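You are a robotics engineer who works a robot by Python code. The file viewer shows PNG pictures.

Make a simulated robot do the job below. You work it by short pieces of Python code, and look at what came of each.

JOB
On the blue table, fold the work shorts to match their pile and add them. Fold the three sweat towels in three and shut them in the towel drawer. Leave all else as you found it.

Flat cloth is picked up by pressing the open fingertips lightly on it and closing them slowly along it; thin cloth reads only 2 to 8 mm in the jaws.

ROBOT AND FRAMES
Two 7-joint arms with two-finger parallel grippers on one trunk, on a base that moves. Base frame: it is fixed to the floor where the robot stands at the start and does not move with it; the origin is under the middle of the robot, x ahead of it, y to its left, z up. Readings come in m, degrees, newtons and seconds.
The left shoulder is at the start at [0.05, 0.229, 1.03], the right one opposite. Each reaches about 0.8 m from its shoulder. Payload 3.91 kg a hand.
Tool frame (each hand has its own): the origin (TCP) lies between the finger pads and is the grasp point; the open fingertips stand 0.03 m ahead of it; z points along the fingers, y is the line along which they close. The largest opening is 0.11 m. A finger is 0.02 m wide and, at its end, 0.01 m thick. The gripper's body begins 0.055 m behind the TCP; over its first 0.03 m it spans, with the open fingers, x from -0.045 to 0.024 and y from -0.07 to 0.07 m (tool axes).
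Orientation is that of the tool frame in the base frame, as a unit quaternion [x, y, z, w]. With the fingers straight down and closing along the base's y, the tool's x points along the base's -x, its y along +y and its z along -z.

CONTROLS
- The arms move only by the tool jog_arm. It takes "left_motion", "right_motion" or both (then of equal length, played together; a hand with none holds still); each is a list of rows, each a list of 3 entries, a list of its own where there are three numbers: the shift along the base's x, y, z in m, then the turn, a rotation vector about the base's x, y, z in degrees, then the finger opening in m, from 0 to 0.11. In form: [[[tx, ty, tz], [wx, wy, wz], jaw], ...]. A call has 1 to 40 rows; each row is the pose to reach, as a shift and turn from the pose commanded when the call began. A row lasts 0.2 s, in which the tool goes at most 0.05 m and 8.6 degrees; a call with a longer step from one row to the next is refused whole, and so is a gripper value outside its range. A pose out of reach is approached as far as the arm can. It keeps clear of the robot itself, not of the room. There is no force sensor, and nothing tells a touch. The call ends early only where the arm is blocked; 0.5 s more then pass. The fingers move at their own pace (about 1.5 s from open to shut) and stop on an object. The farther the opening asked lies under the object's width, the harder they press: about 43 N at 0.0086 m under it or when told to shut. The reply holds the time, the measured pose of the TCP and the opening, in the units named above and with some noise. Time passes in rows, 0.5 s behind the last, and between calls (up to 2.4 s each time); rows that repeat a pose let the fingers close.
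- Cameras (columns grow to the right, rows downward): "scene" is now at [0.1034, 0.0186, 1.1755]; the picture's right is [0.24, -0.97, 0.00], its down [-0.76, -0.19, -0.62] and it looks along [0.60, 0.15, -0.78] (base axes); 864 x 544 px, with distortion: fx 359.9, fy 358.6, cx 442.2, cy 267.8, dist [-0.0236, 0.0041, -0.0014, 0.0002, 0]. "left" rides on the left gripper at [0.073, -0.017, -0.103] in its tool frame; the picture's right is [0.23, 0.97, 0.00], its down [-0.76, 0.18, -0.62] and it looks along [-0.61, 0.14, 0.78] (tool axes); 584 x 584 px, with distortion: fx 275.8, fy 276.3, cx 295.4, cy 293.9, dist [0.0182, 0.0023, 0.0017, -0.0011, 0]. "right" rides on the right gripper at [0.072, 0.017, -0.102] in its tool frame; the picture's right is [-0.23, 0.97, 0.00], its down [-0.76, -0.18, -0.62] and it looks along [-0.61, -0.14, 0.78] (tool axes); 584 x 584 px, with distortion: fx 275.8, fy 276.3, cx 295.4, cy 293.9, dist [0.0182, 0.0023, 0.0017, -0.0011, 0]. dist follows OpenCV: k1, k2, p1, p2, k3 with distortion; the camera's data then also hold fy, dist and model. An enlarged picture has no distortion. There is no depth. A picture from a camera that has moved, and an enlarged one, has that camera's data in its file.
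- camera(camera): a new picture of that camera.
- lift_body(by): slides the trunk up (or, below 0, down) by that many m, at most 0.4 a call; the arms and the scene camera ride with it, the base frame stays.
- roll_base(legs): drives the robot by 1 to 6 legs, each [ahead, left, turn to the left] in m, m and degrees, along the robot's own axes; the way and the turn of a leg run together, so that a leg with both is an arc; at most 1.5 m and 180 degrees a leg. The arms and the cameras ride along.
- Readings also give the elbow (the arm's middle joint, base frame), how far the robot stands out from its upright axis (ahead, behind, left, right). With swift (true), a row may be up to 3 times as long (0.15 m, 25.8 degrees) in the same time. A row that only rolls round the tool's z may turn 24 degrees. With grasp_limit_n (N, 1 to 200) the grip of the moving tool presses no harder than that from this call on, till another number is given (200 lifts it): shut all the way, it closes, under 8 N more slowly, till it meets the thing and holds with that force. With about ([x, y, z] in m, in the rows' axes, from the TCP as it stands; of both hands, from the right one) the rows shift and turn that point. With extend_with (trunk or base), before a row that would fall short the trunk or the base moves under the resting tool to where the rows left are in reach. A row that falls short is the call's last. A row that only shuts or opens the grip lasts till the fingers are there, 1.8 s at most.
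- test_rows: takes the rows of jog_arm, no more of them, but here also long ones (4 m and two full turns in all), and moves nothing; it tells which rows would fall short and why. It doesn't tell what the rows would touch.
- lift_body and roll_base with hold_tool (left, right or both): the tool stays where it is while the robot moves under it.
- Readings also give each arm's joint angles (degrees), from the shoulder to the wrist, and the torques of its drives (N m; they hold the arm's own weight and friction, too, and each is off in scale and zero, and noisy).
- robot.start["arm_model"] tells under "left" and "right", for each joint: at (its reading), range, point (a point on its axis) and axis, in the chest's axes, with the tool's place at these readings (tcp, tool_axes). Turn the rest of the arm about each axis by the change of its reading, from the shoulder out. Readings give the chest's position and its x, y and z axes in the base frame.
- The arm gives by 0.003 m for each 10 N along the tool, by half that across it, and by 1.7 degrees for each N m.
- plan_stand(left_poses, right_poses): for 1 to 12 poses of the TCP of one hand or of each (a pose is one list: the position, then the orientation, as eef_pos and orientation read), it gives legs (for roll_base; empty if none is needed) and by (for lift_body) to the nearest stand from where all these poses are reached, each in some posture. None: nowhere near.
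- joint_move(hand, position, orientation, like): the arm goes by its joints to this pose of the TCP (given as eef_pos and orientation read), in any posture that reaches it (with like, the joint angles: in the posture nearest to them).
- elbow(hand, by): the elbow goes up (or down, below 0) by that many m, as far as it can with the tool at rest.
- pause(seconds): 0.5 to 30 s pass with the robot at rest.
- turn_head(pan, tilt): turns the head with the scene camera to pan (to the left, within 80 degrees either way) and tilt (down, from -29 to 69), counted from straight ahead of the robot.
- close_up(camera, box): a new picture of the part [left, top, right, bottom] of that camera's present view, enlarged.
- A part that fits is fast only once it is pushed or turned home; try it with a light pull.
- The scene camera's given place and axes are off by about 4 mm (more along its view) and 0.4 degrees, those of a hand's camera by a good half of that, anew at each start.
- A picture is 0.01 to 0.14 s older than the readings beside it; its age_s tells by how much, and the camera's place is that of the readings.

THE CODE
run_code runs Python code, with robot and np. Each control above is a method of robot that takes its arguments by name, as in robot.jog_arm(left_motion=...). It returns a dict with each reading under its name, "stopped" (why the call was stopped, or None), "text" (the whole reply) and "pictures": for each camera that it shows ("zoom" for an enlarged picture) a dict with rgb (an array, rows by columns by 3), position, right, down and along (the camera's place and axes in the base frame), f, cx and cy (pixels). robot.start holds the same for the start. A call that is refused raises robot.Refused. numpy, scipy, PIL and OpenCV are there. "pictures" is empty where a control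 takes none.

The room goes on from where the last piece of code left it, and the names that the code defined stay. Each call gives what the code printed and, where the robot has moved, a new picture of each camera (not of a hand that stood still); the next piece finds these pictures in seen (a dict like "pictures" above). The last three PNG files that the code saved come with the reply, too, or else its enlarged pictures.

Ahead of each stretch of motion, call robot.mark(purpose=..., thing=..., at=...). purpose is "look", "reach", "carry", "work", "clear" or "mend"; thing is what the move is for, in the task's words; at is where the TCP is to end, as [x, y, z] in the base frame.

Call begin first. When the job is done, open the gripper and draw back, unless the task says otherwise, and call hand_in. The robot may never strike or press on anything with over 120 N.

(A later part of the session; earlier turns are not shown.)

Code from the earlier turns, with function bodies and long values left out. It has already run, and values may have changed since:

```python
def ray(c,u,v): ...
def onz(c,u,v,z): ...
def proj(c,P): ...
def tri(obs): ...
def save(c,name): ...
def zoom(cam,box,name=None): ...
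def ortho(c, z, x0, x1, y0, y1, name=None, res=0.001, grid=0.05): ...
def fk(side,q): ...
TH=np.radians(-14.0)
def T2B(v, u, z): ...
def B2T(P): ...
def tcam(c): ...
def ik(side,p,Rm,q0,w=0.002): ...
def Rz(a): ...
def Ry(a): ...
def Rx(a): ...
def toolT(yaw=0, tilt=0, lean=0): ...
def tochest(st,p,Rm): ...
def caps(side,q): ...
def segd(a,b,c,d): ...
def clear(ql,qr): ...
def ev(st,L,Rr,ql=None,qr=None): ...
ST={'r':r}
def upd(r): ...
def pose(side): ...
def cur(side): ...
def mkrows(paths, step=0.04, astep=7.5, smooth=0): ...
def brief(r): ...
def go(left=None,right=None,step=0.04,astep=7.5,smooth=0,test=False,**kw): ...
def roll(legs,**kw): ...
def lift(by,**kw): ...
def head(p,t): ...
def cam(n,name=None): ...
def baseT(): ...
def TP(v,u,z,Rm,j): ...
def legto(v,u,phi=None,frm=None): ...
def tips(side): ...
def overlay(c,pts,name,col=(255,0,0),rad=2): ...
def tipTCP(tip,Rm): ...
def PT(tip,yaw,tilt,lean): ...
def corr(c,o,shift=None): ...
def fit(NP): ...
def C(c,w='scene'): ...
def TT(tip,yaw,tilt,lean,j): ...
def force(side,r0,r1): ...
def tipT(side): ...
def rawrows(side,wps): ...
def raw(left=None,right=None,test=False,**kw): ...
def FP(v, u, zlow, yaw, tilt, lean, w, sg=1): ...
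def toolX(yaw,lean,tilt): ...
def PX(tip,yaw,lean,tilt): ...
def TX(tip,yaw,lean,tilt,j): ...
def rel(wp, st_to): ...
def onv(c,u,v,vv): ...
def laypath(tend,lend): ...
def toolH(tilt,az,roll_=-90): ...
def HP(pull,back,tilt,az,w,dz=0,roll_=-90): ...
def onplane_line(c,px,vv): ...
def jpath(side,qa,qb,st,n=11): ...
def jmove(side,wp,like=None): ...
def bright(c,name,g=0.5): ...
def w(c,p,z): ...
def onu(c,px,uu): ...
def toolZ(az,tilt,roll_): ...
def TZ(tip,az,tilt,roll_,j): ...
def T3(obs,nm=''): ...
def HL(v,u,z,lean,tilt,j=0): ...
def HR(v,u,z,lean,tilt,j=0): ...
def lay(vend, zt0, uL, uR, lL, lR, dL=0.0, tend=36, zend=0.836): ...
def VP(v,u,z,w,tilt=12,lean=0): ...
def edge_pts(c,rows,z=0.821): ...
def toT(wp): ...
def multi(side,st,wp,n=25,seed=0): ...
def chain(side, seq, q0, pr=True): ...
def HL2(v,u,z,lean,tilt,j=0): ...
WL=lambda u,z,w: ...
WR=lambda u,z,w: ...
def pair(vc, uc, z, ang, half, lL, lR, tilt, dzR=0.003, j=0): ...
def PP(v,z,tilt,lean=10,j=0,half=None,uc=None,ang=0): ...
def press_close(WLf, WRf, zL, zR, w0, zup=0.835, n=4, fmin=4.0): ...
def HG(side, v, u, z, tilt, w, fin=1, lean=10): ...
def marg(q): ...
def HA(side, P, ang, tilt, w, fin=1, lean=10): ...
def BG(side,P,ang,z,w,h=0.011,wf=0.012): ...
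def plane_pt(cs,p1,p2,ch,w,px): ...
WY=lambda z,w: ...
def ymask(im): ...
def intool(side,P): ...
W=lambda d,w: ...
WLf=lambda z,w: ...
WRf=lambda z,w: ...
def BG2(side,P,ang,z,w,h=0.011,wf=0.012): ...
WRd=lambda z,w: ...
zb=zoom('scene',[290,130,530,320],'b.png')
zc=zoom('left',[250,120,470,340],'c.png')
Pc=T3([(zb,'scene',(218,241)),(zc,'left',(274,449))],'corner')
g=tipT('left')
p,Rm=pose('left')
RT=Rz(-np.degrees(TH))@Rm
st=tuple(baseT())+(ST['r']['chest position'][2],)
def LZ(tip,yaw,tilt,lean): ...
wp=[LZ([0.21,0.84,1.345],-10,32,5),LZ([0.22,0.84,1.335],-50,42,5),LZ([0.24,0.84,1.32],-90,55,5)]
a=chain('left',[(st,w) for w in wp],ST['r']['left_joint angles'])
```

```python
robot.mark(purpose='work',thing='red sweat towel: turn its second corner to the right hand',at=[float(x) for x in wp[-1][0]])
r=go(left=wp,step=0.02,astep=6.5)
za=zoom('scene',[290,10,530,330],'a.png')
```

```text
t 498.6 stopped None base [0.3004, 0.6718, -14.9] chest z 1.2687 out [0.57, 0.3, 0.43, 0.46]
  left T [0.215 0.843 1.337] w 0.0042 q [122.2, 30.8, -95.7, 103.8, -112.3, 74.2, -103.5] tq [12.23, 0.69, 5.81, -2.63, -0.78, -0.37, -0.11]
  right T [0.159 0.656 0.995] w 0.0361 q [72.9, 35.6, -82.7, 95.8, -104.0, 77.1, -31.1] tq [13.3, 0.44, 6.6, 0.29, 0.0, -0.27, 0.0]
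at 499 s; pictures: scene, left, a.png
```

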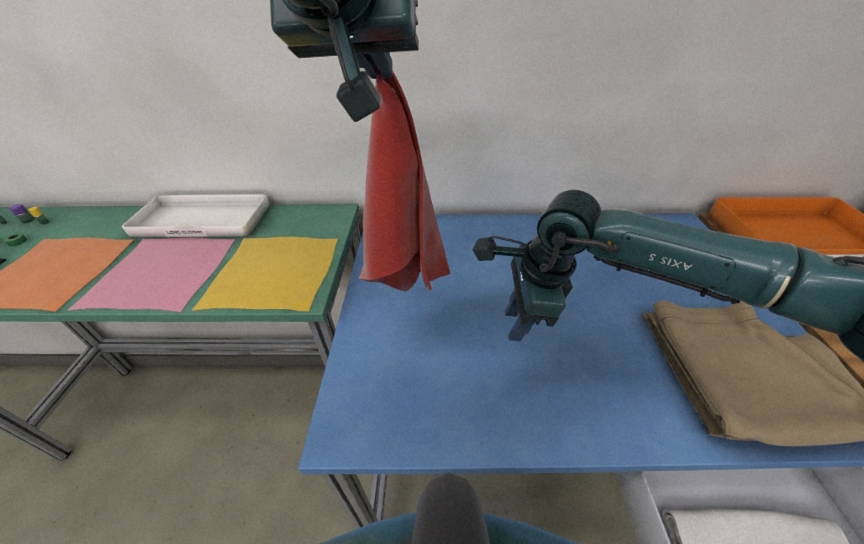

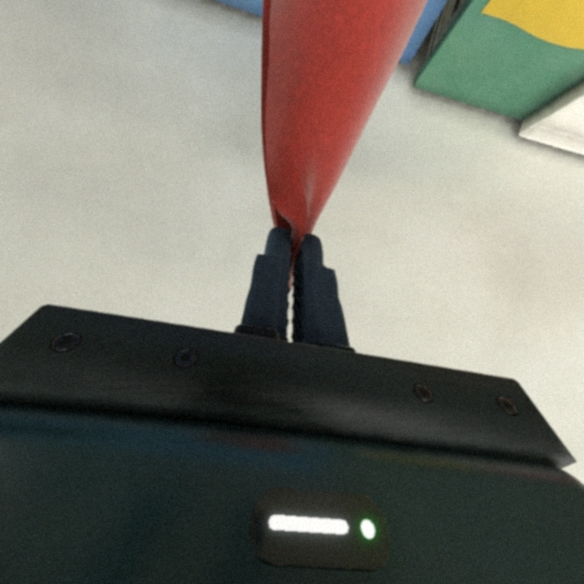

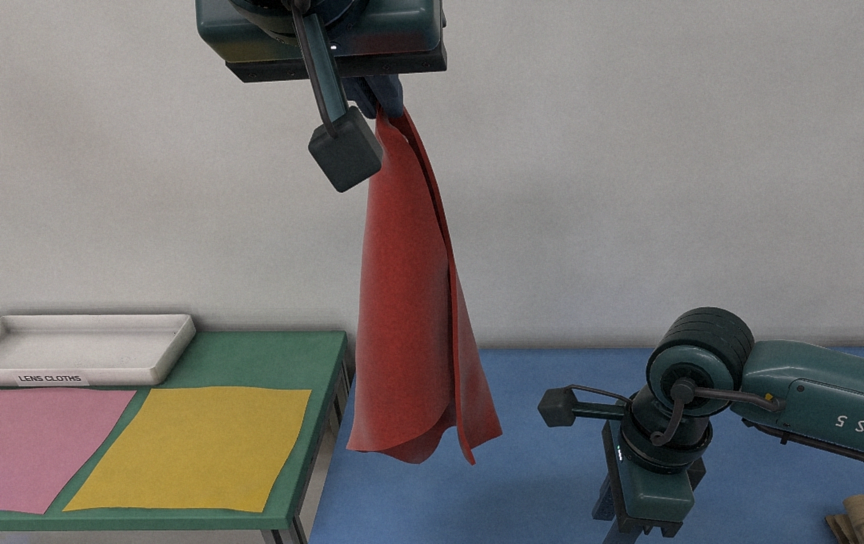

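```python
za=zoom('scene',[340,55,450,165],'a.png');zb=zoom('scene',[340,190,480,310],'b.png');zc=zoom('left',[200,0,440,260],'c.png')
```

```text
at 502 s; pictures: a.png, b.png, c.png
```

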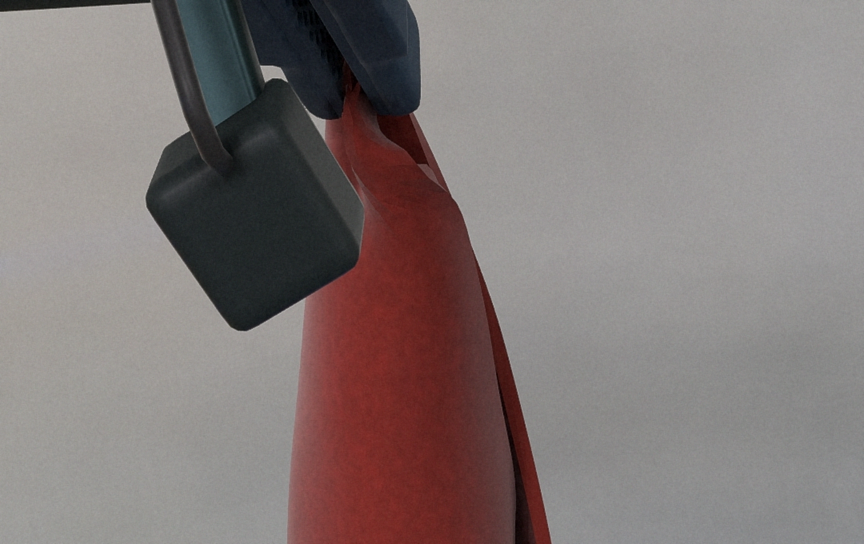

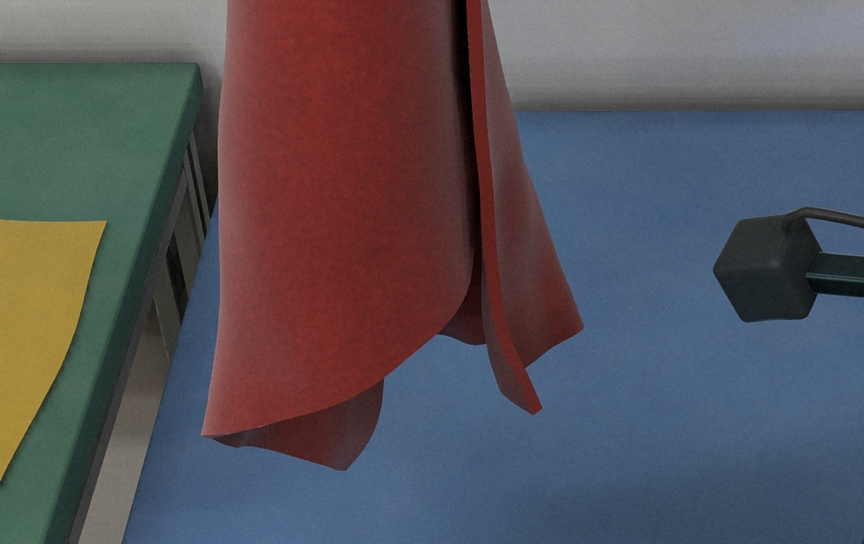

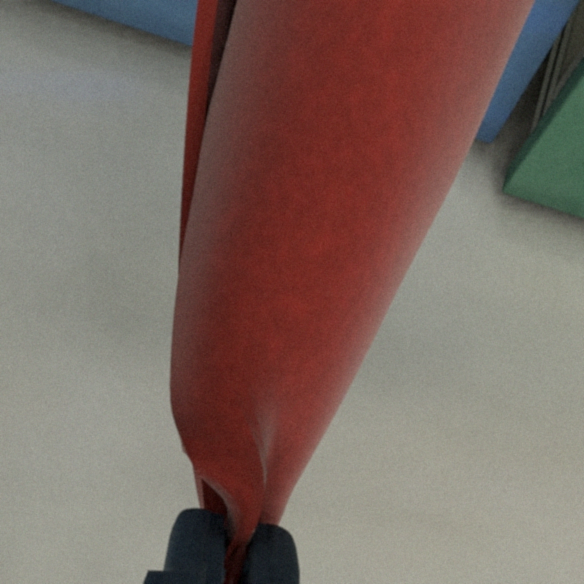

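```python
for tip,yaw,tl,ln in(([0.17,0.83,1.31],-125,20,15),([0.14,0.83,1.31],-135,15,15),([0.14,0.83,1.31],-145,15,15),([0.12,0.82,1.30],-145,20,15),([0.12,0.82,1.30],-150,15,10)):
    w=LZ(tip,yaw,tl,ln);chain('left',[(st,w)],ST['r']['left_joint angles']);M=Rz(-np.degrees(TH))@w[1]
    print('   x az',np.degrees(np.arctan2(M[1,0],M[0,0])).round(),'pitch',np.degrees(np.arcsin(-M[2,0])).round(),'y up',np.degrees(np.arcsin(M[2,1])).round())
for tipp,az,tl in(([0.14,0.76,1.11],90,58),([0.14,0.76,1.11],115,58),([0.14,0.76,1.11],135,50)):
    chain('right',[(st,TZ(tipp,az,tl,180,0.04))],ST['r']['right_joint angles'])
```

```text
left [ 116.   30.  -81.   90.  -78.   89. -152.] e 0.0 0.0 margin 20 elbow [0.3  0.37 0.13]
   x az 142.0 pitch 25.0 y up -0.0
left [ 116.   30.  -78.   92.  -74.   93. -159.] e 0.0 0.0 margin 13 elbow [0.3  0.37 0.12]
   x az 133.0 pitch 21.0 y up 0.0
left [ 115.   30.  -78.   92.  -74.   93. -169.] e 0.0 0.0 margin 3 elbow [0.3  0.37 0.12]
   x az 122.0 pitch 21.0 y up 4.0
left [ 117.   32.  -80.  101.  -77.   89. -163.] e 0.0 0.0 margin 9 elbow [0.29 0.38 0.13]
   x az 121.0 pitch 23.0 y up 8.0
left [ 117.   27.  -79.   95.  -74.   96. -168.] e 0.0 0.0 margin 4 elbow [0.3  0.35 0.13]
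   x az 118.0 pitch 16.0 y up 8.0
right [ 60.  38. -57.  99. -73.  61. -45.] e 0.0 0.0 margin 45 elbow [ 0.28 -0.41 -0.12]
right [ 65.  25. -54.  75. -64.  87. -70.] e 0.0 0.0 margin 28 elbow [ 0.32 -0.35 -0.11]
right [ 74.  14. -59.  58. -67. 105. -86.] e 0.0 0.0 margin 10 elbow [ 0.35 -0.29 -0.08]
at 502 s; pictures: none, as the robot has not moved
```

```python
Lw=[LZ([0.19,0.835,1.315],-115,30,10),LZ([0.14,0.83,1.31],-140,12,12)]
Rw=[TZ([0.15,0.655,1.05],90,32,180,0.04),TZ([0.14,0.66,1.14],90,55,180,0.044)]
t=go(Lw,Rw,step=0.022,astep=6,test=True)
if 'every row' in t['text']:
    robot.mark(purpose='reach',thing='red sweat towel: second corner',at=[float(x) for x in T2B(0.16,0.75,1.12)])
    r=go(Lw,Rw,step=0.022,astep=6,smooth=1)
```

```text
every row is in reach
t 506.8 stopped None base [0.3003, 0.6718, -14.9] chest z 1.2687 out [0.53, 0.3, 0.42, 0.54]
  left T [0.134 0.836 1.339] w 0.0042 q [120.5, 27.6, -85.2, 87.5, -68.5, 93.4, -166.1] tq [12.96, -0.2, 5.55, -2.89, -0.01, -0.29, -0.01]
  right T [0.14  0.635 1.158] w 0.0441 q [65.6, 52.0, -57.0, 98.5, -61.0, 69.1, -52.6] tq [11.33, 2.61, 6.68, 0.7, 0.65, -0.66, -0.09]
at 507 s; pictures: scene, right, left
```

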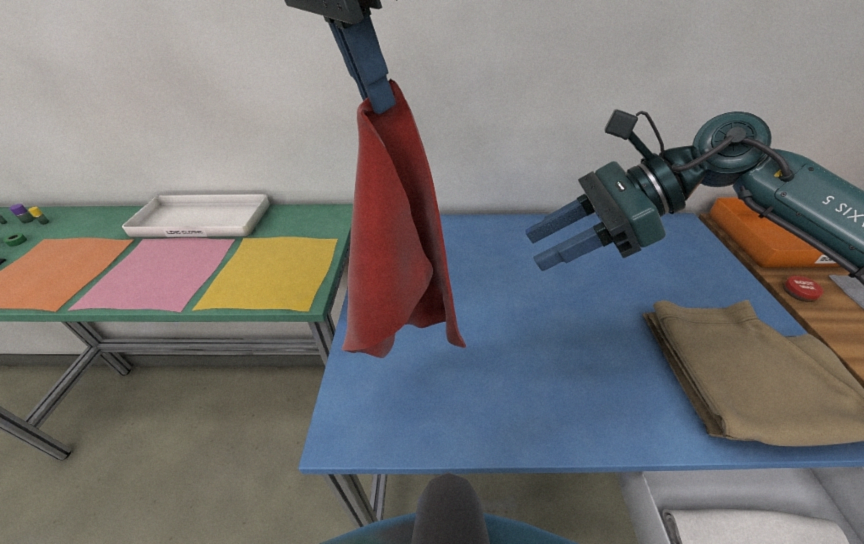

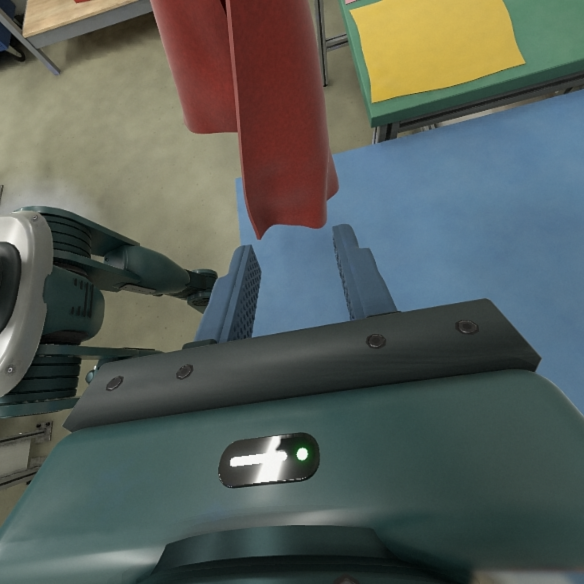

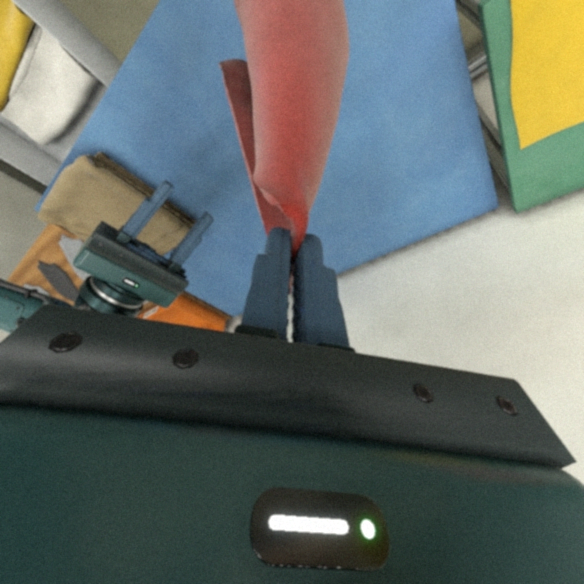

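```python
za=zoom('scene',[330,195,490,365],'a.png');zb=zoom('right',[130,0,390,260],'b.png');zc=zoom('scene',[330,70,490,240],'c.png')
```

```text
at 510 s; pictures: a.png, b.png, c.png
```

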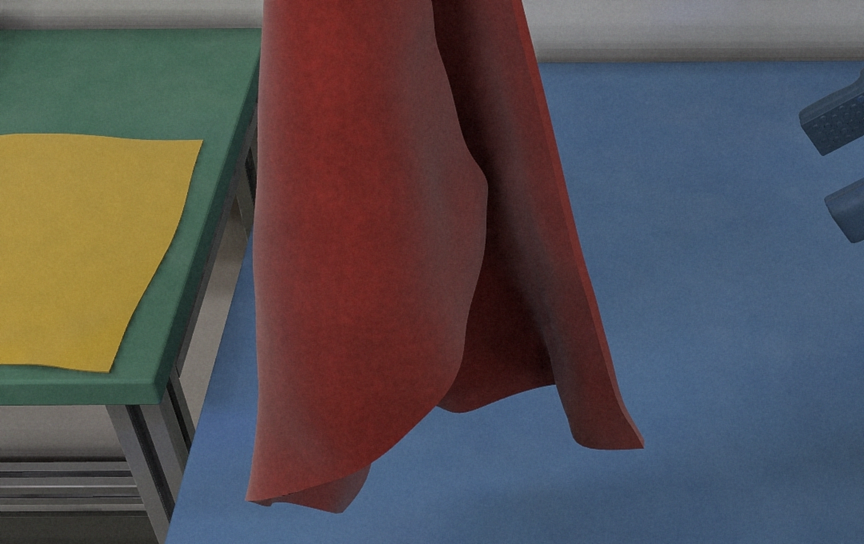

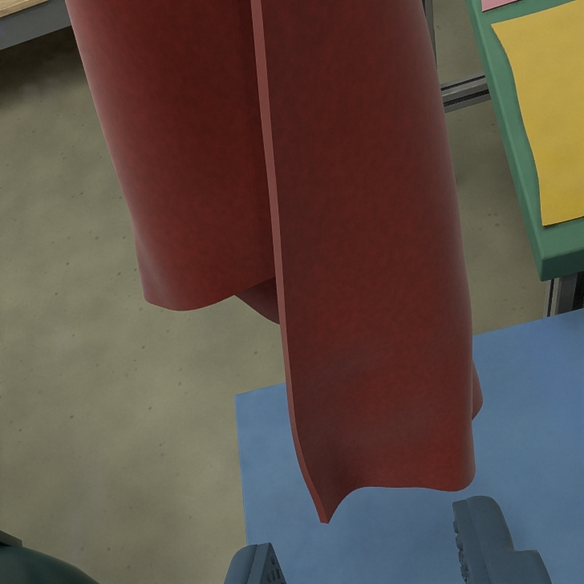

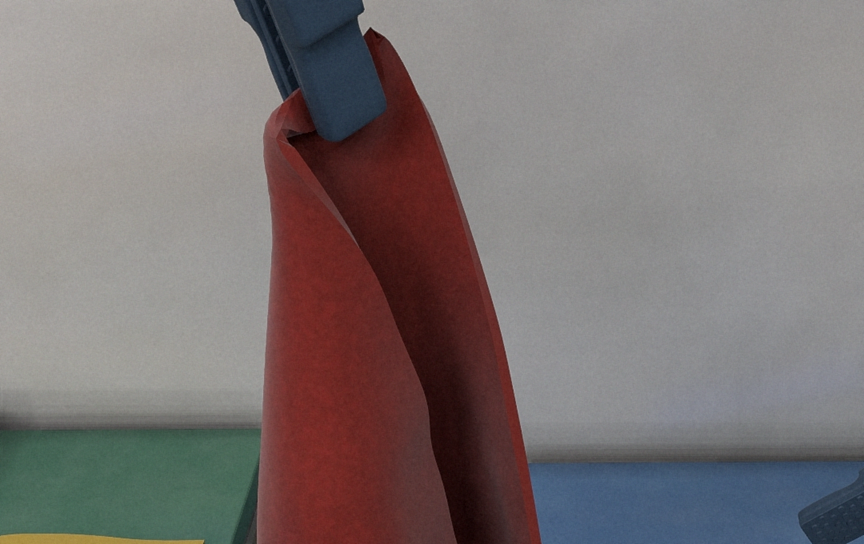

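```python
za=zoom('scene',[410,290,490,365],'a.png');zb=zoom('right',[210,150,350,290],'b.png');zc=zoom('left',[180,20,320,160],'c.png')
```

```text
at 513 s; pictures: a.png, b.png, c.png
```

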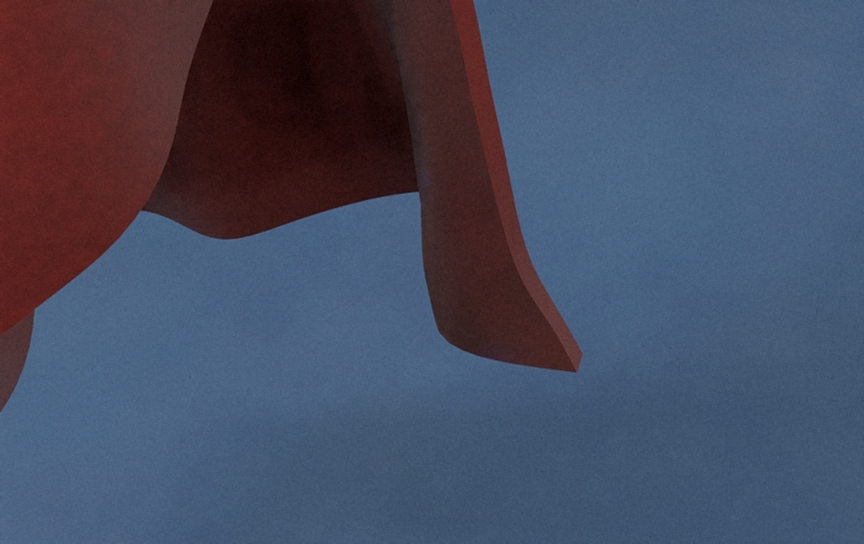

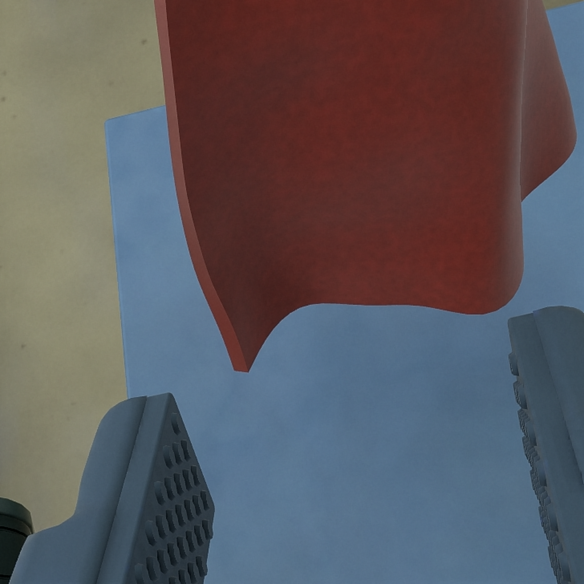

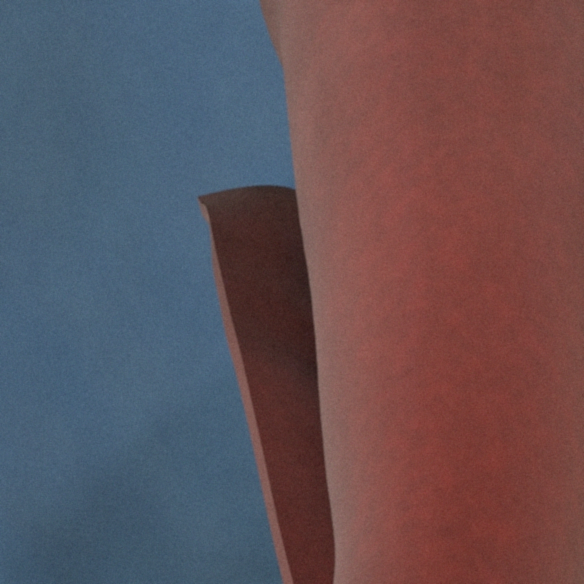

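```python
P1=T3([(za,'scene',(579,365)),(zb,'right',(241,372)),(zc,'left',(200,197))],'corner')
P2=T3([(za,'scene',(519,265)),(zb,'right',(193,250))],'edge above')
P3=T3([(za,'scene',(440,332)),(zb,'right',(320,304))],'bottom edge bend')
P4=T3([(za,'scene',(460,0)),(zb,'right',(160,0))],'edge high (rough)')
print(tipT('left'),np.linalg.norm(P1-tipT('left')))
```

```text
corner [0.097 0.743 1.008] [0.009 0.002 0.008]
edge above [0.094 0.751 1.049] [0.004 0.004]
bottom edge bend [0.116 0.763 0.998] [0.003 0.003]
edge high (rough) [0.108 0.764 1.107] [0.007 0.007]
[0.14 0.83 1.31] 0.31820569572408663
at 513 s; pictures: none, as the robot has not moved
```

```python
cg=np.array([0.11,0.757,1.013]);az=45;tl=55;d=toolZ(az,tl,180)[:,2]
Rw=[TZ([0.09,0.675,1.09],65,55,180,0.044),TZ(cg-0.06*d,az,tl,180,0.044)]
b=chain('right',[(st,w) for w in Rw+[TZ(cg,az,tl,180,0.04)]],ST['r']['right_joint angles']);print([round(clear(ST['r']['left_joint angles'],x),3) for x in b])
t=go(right=Rw,step=0.025,astep=7,test=True)
if 'every row' in t['text']:
    r=go(right=Rw,step=0.025,astep=7,smooth=1)
    za=zoom('scene',[410,290,520,375],'a.png');zb=zoom('right',[200,130,380,310],'b.png');zc=zoom('left',[130,0,310,180],'c.png')
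```

```text
right [ 52.  64. -57. 128. -95.  43. -11.] e 0.0 0.0 margin 16 elbow [ 0.17 -0.5  -0.09]
right [  32.   47.  -52.  138. -147.   60.   29.] e 0.0 0.0 margin 6 elbow [ 0.18 -0.44 -0.18]
right [  33.   38.  -56.  127. -152.   57.   27.] e 0.0 0.0 margin 12 elbow [ 0.2  -0.41 -0.21]
[np.float64(0.205), np.float64(0.192), np.float64(0.181)]
every row is in reach
t 515.8 stopped None base [0.3003, 0.6718, -14.9] chest z 1.2682 out [0.51, 0.3, 0.42, 0.53]
  left T [0.134 0.836 1.339] w 0.0042 q [120.6, 27.6, -85.2, 87.6, -68.5, 93.4, -165.9] tq [12.53, 0.47, 5.69, -2.32, -0.05, -0.33, -0.09]
  right T [0.058 0.705 1.065] w 0.0441 q [46.1, 52.2, -66.8, 138.3, -149.6, 54.4, 40.5] tq [8.29, 1.97, 5.45, 2.0, -0.39, -0.59, -0.04]
at 516 s; pictures: scene, right, a.png, b.png, c.png
```

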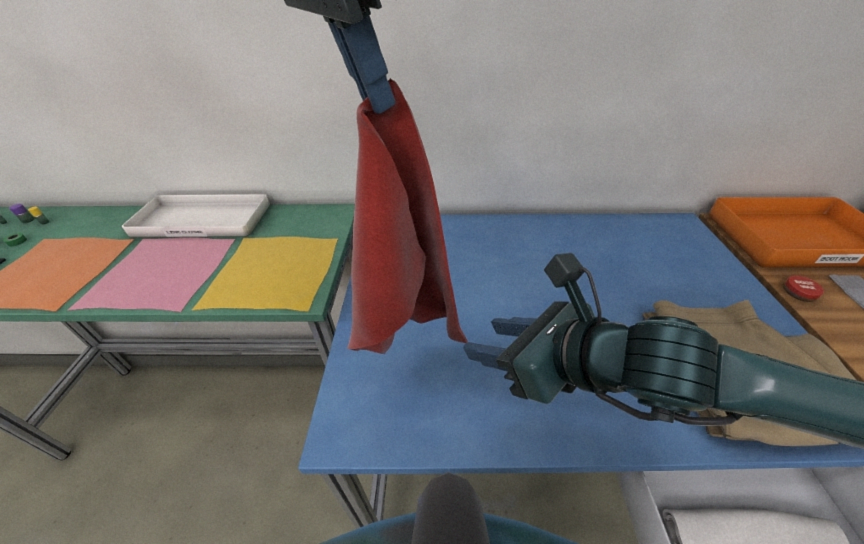

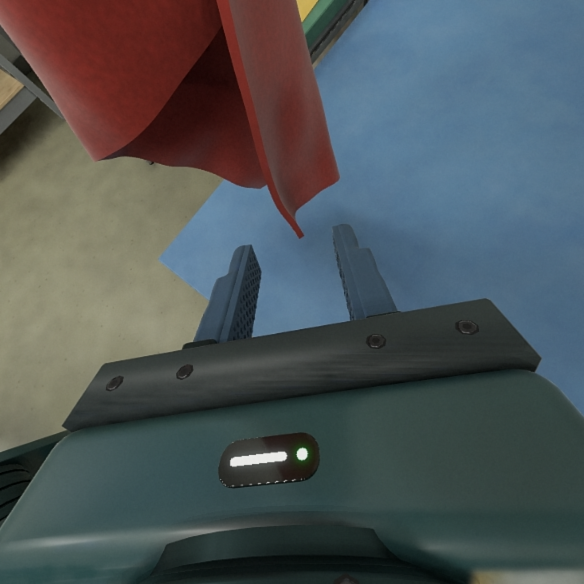

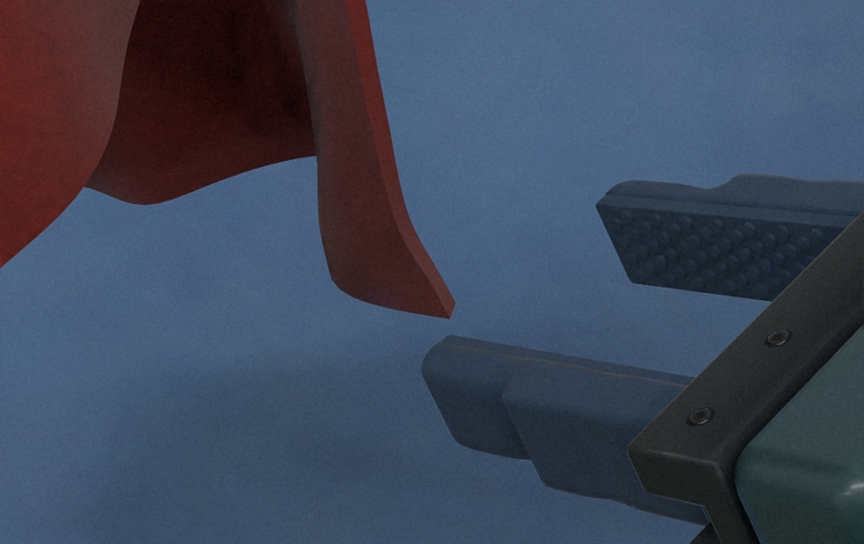

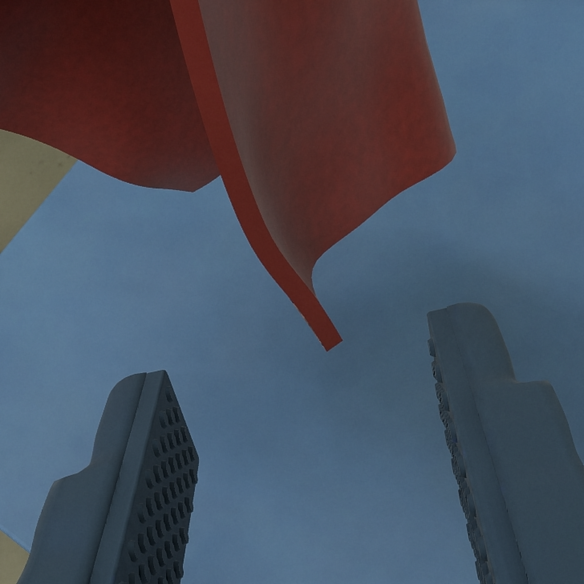

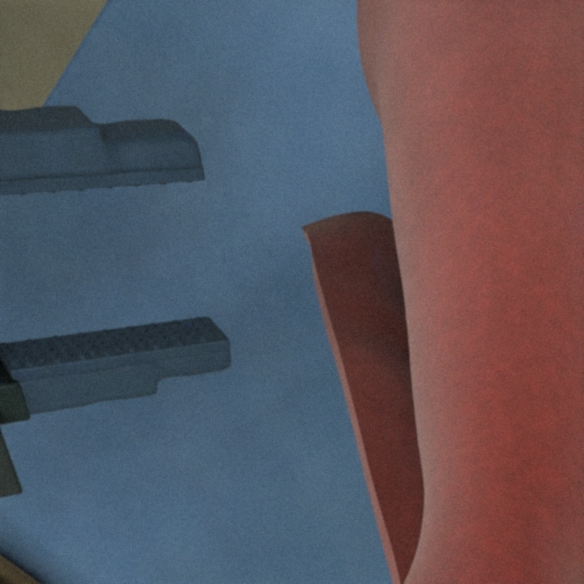

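```python
P1=T3([(za,'scene',(452,312)),(zb,'right',(335,347)),(zc,'left',(305,229))],'corner');q1=intool('right',P1);print(q1)
P3=T3([(za,'scene',(332,280)),(zb,'right',(313,268)),(zc,'left',(360,212))],'bend');print(intool('right',P3))
p,Rm=cur('right')
dx=np.clip(q1[0]+0.012,-0.015,0.015);dy=np.clip(q1[1],-0.012,0.012);dz=np.clip(q1[2]+0.016-0.03,0.03,0.075);print(dx,dy,dz)
W=lambda d,w:(p+Rm@np.array(d),Rm,w)
r=raw(right=[W([dx*k,dy*k,dz*j],0.044) for k,j in((0.4,0.2),(0.9,0.5),(1,0.8),(1,1))])
za=zoom('scene',[410,290,520,375],'a.png');zb=zoom('right',[200,130,380,310],'b.png');zc=zoom('left',[130,0,310,180],'c.png')
```

```text
corner [0.098 0.741 1.009] [0.004 0.    0.004]
[-0.015  0.003  0.077]
bend [0.11  0.762 1.005] [0.002 0.004 0.004]
[-0.005 -0.004  0.098]
-0.003299999999999999 0.0025 0.0626
t 517.5 stopped None base [0.3004, 0.6718, -14.9] chest z 1.2692 out [0.51, 0.3, 0.42, 0.5]
  left T [0.134 0.836 1.339] w 0.0042 q [120.5, 27.7, -85.2, 87.7, -68.5, 93.3, -165.8] tq [12.32, 0.37, 5.39, -2.42, -0.01, -0.31, -0.09]
  right T [0.095 0.738 1.026] w 0.0441 q [45.4, 43.1, -70.3, 126.3, -154.0, 51.0, 38.8] tq [8.53, 1.99, 5.43, 2.9, -0.45, -0.69, 0.04]
at 518 s; pictures: scene, right, a.png, b.png, c.png
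```

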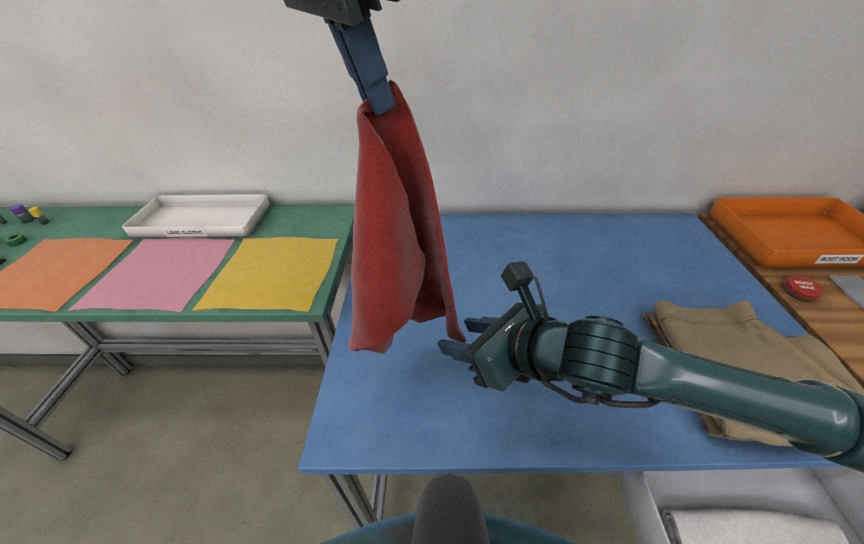

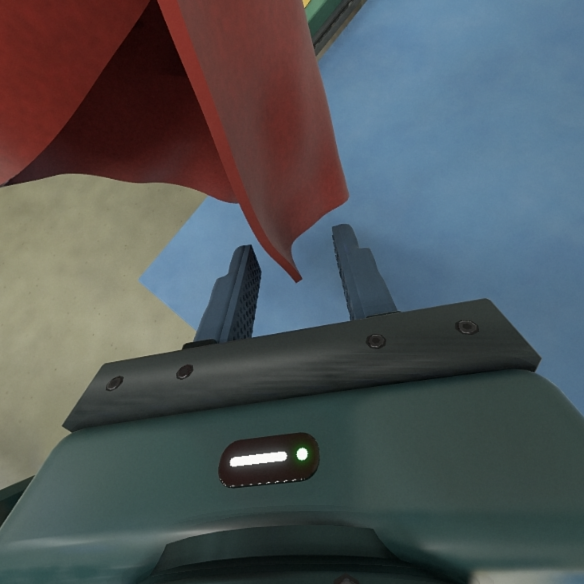

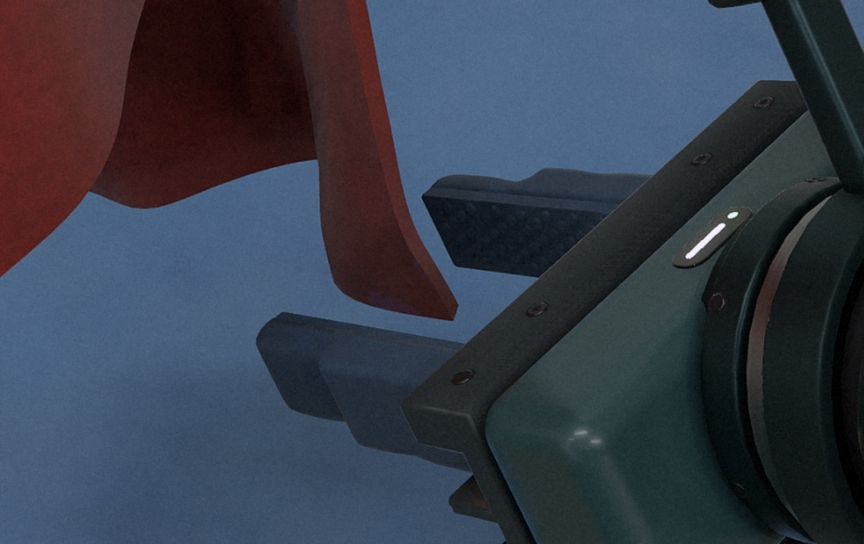

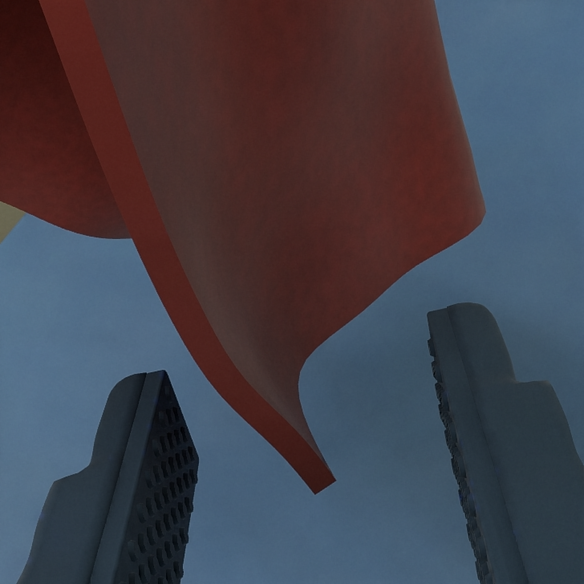

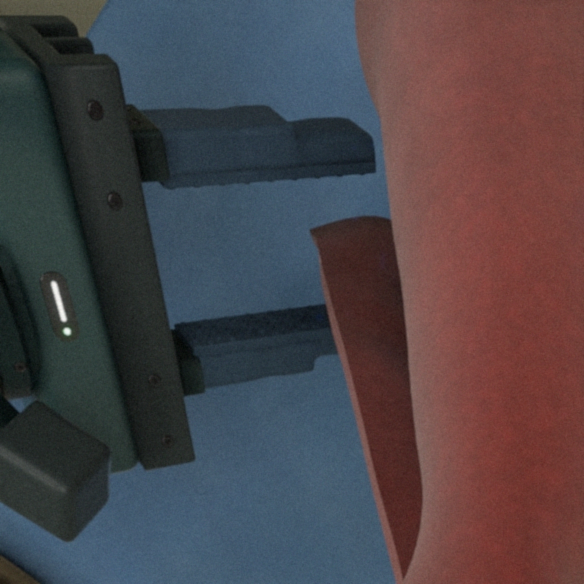

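```python
p,Rm=cur('right')
r=raw(right=[(p+Rm@np.array([0.004,0,0.003]),Rm,0.03),(p+Rm@np.array([0.004,0,0.003]),Rm,0.0)])
Lw=[LZ([0.19,0.875,1.24],-125,18,18),LZ([0.30,0.925,1.125],-105,28,20)]
Rw=[TZ([0.18,0.675,1.045],60,40,180,0),HR(0.30,0.622,1.125,15,25)]
t=go(Lw,Rw,step=0.025,astep=6,test=True)
if 'every row' in t['text'] and r['right_grip_width']>0.001:
    robot.mark(purpose='work',thing='red sweat towel: spread it between the hands',at=[float(x) for x in Rw[-1][0]])
    r=go(Lw,Rw,step=0.025,astep=6,smooth=1)
```

```text
t 518.8 stopped None base [0.3004, 0.6718, -14.9] chest z 1.2692 out [0.51, 0.3, 0.42, 0.49]
  left T [0.134 0.836 1.339] w 0.0042 q [120.5, 27.7, -85.2, 87.7, -68.5, 93.3, -165.8] tq [12.36, 0.16, 5.61, -2.64, 0.01, -0.32, -0.06]
  right T [0.098 0.742 1.028] w 0.0027 q [46.0, 42.2, -70.2, 125.7, -153.5, 51.5, 38.6] tq [8.7, 1.89, 5.72, 2.88, -0.42, -0.69, 0.0]
every row is in reach
t 521.9 stopped None base [0.3003, 0.6717, -14.9] chest z 1.2685 out [0.65, 0.3, 0.48, 0.46]
  left T [0.286 0.935 1.15 ] w 0.0042 q [96.8, 41.4, -93.3, 83.4, -88.4, 58.0, -156.3] tq [15.21, 0.83, 6.56, -0.72, -0.06, -0.46, 0.17]
  right T [0.287 0.614 1.151] w 0.0027 q [86.9, 34.8, -75.9, 79.0, -100.1, 72.9, -50.6] tq [14.71, 0.56, 6.75, 0.15, -0.18, -0.67, -0.07]
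at 522 s; pictures: scene, right, left
```

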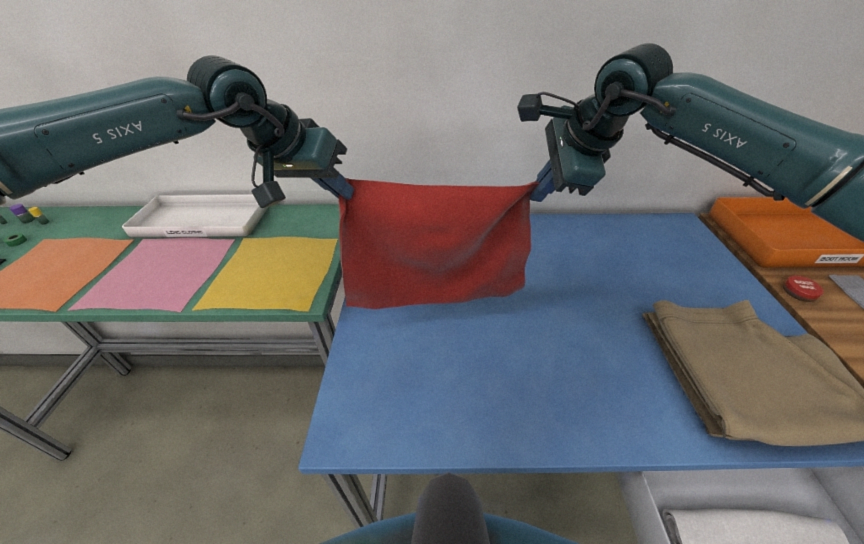

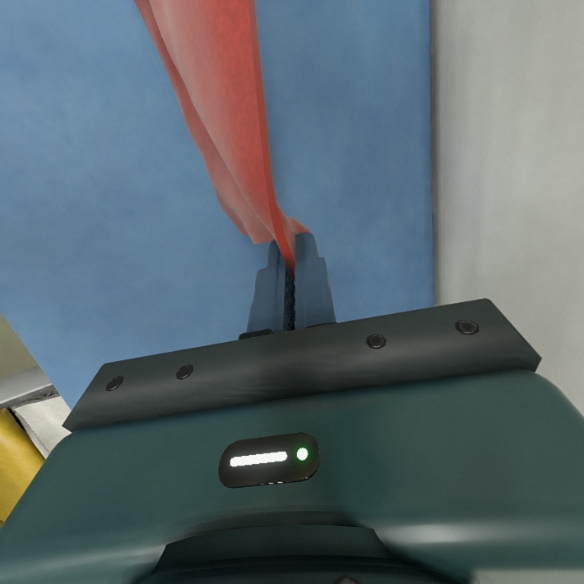

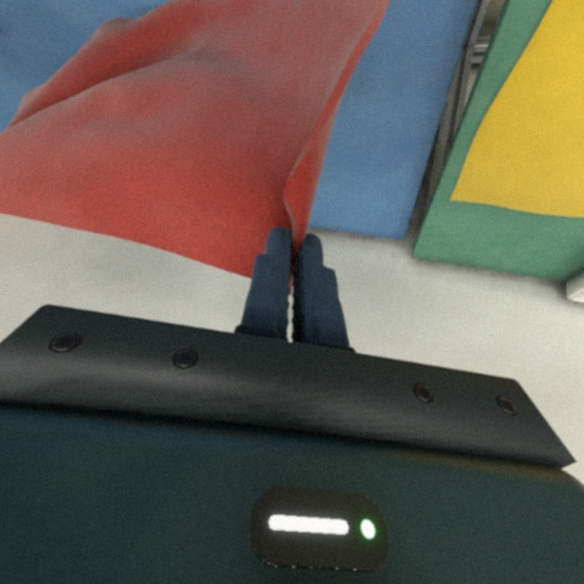

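```python
za=zoom('scene',[320,160,560,320],'a.png');zb=zoom('right',[180,130,380,330],'b.png')
for px in((103,500),(400,490),(735,415)): print(onv(C(za),*px,0.30))
```

```text
[0.3   0.98  0.856]
[0.3   0.796 0.863]
[0.3   0.599 0.924]
at 525 s; pictures: a.png, b.png
```

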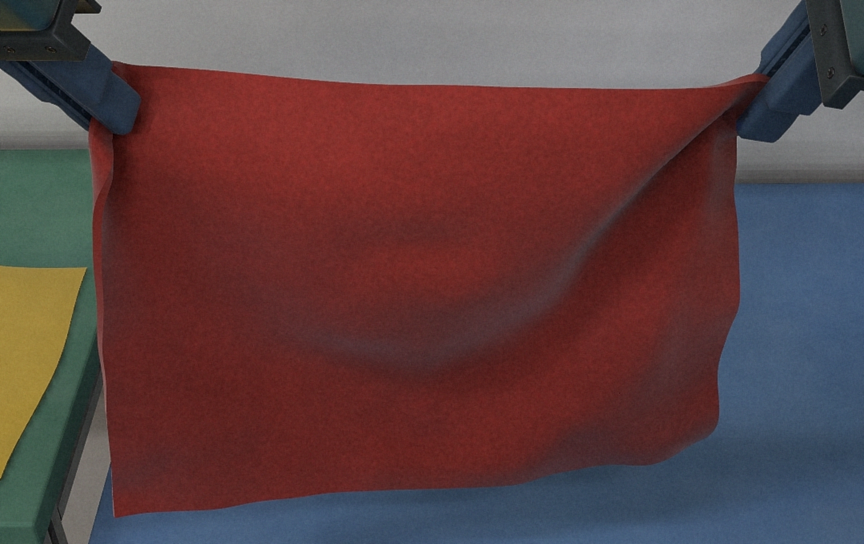

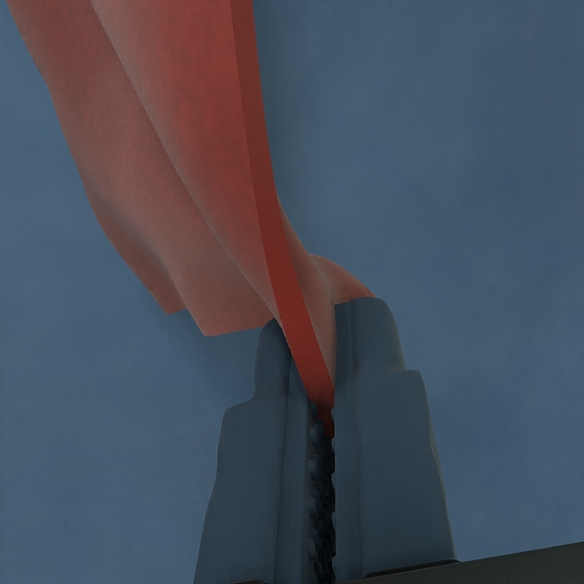

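```python
pts=[(0.355,1.095,28),(0.36,1.072,28),(0.31,1.052,27),(0.262,1.020,25),(0.15,0.905,20),(0.105,0.855,18),(0.088,0.834,16)]
Lw=[LZ([v,0.927,z],-102,t,20) for v,z,t in pts];Rw=[HR(v,0.617,z+0.003,15,t+3) for v,z,t in pts]
sp=[0.025,0.015,0.02,0.025,0.03,0.025,0.015]
t=go(Lw,Rw,step=sp,smooth=1,test=True)
if 'every row' in t['text']:
    robot.mark(purpose='work',thing='red sweat towel: lay flat on the blue table',at=[float(x) for x in Rw[-1][0]])
    r=go(Lw,Rw,step=sp,smooth=1)
    c=cam('scene');ortho(tcam(C(c)),0.821,-0.02,0.42,0.50,1.04,'c.png',res=0.0006)
```

```text
every row is in reach
t 529.7 stopped None base [0.3004, 0.6718, -14.9] chest z 1.2689 out [0.45, 0.3, 0.53, 0.52]
  left T [0.08  0.937 0.862] w 0.0042 q [67.6, 52.1, -109.0, 108.7, -127.9, 37.1, -121.4] tq [10.26, 3.51, 4.69, 2.08, 0.1, -0.16, 0.08]
  right T [0.079 0.609 0.864] w 0.0027 q [52.8, 51.2, -90.5, 110.5, -136.5, 50.1, -22.1] tq [9.59, 2.93, 5.14, 1.53, -0.09, -0.16, -0.07]
at 530 s; pictures: scene, right, left, c.png
```

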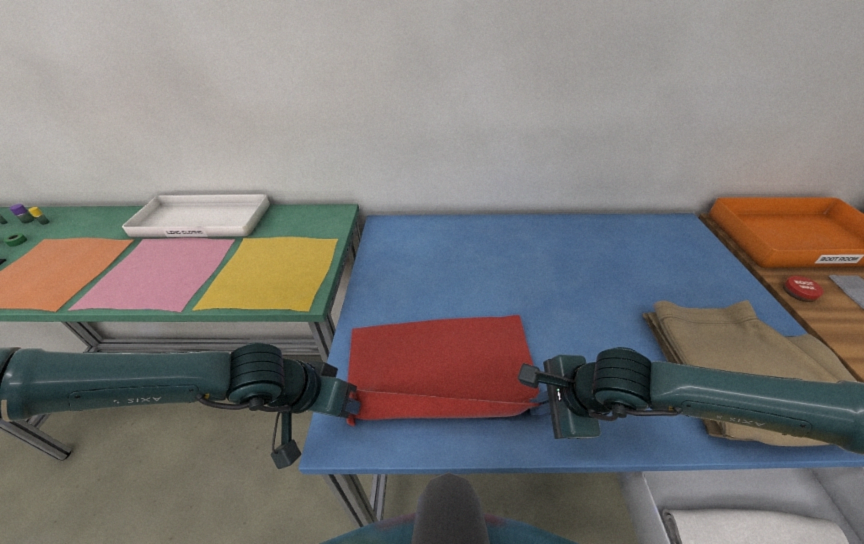

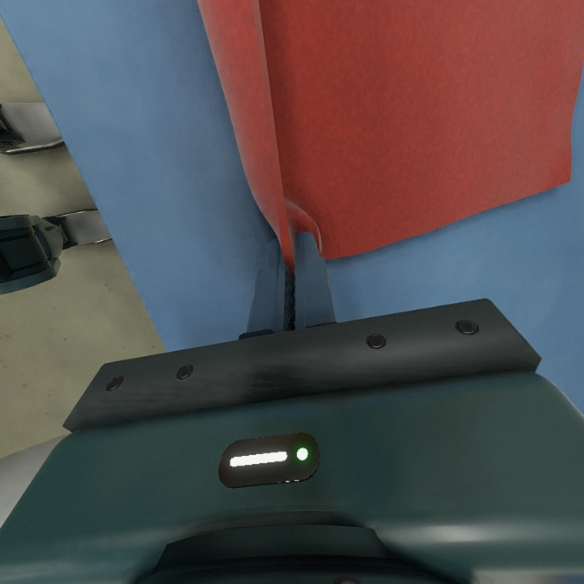

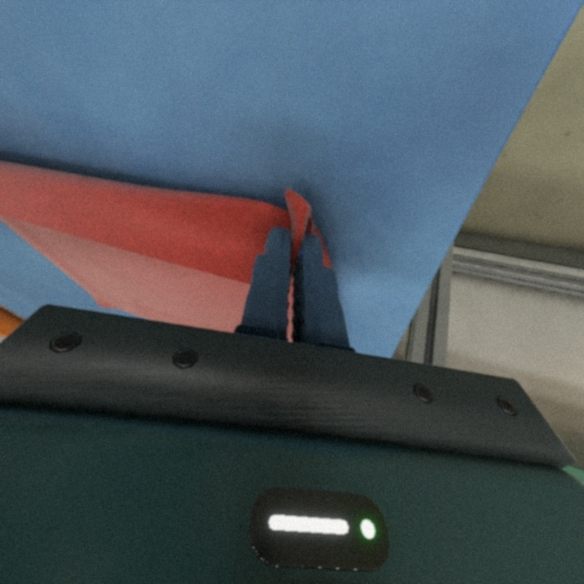

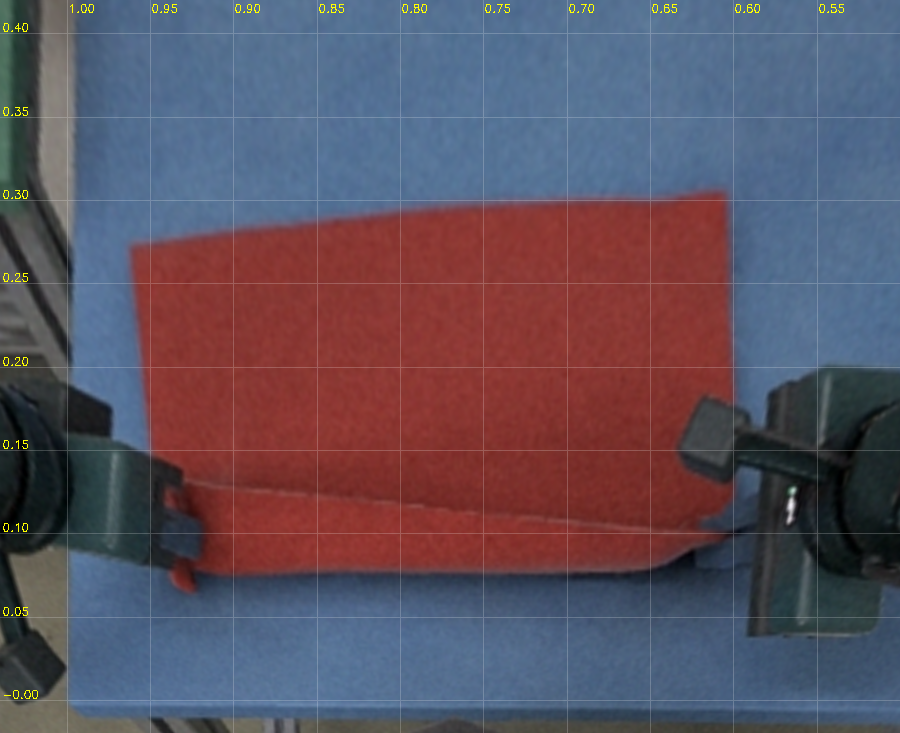

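```python
ptsR=[(0.078,0.838,20,0),(0.064,0.837,20,0),(0.060,0.836,16,0.010),(0.059,0.834,10,0.02),(0.054,0.832,5,0.03),(0.044,0.832,4,0.032),(0.034,0.834,4,0.032),(0.027,0.844,4,0.032),(0.027,0.868,5,0.034),(0.04,0.89,6,0.036)]
Rw=[HG('right',v,0.617,z,t,w,1,lean=12) for v,z,t,w in ptsR]
def LZw(tip,yaw,t,l,w): p=LZ(tip,yaw,t,l);return (p[0],p[1],w)
Lw=[LZw([0.072,0.927,0.836],-102,14,18,0),LZw([0.056,0.927,0.837],-102,12,16,0),LZw([0.048,0.927,0.838],-102,11,14,0),LZw([0.046,0.927,0.839],-102,10,12,0.012),LZw([0.045,0.927,0.84],-102,9,10,0.024),LZw([0.044,0.927,0.846],-102,8,9,0.036),LZw([0.044,0.927,0.862],-102,8,8,0.036),LZw([0.05,0.925,0.885],-100,7,6,0.036),LZw([0.075,0.92,0.905],-97,6,4,0.036),LZw([0.11,0.915,0.915],-94,5,2,0.036)]
t=raw(Lw,Rw,test=True)
if 'every row' in t['text']:
    robot.mark(purpose='clear',thing='red sweat towel',at=[float(x) for x in Rw[-1][0]])
    r=raw(Lw,Rw)
    c=cam('scene');ortho(tcam(C(c)),0.821,-0.02,0.42,0.50,1.04,'c.png',res=0.0006)
```

```text
every row is in reach
t 532.2 stopped None base [0.3004, 0.6718, -14.9] chest z 1.2687 out [0.48, 0.3, 0.48, 0.53]
  left T [0.107 0.916 0.946] w 0.0357 q [80.9, 39.8, -103.6, 105.6, -106.4, 69.8, -113.6] tq [11.83, 1.34, 5.66, 1.37, -0.09, -0.17, 0.02]
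  right T [0.019 0.611 0.918] w 0.0367 q [59.1, 54.3, -89.3, 122.2, -120.1, 66.2, -20.4] tq [8.28, 1.83, 5.03, 1.57, -0.05, -0.33, -0.04]
at 532 s; pictures: scene, right, left, c.png
```

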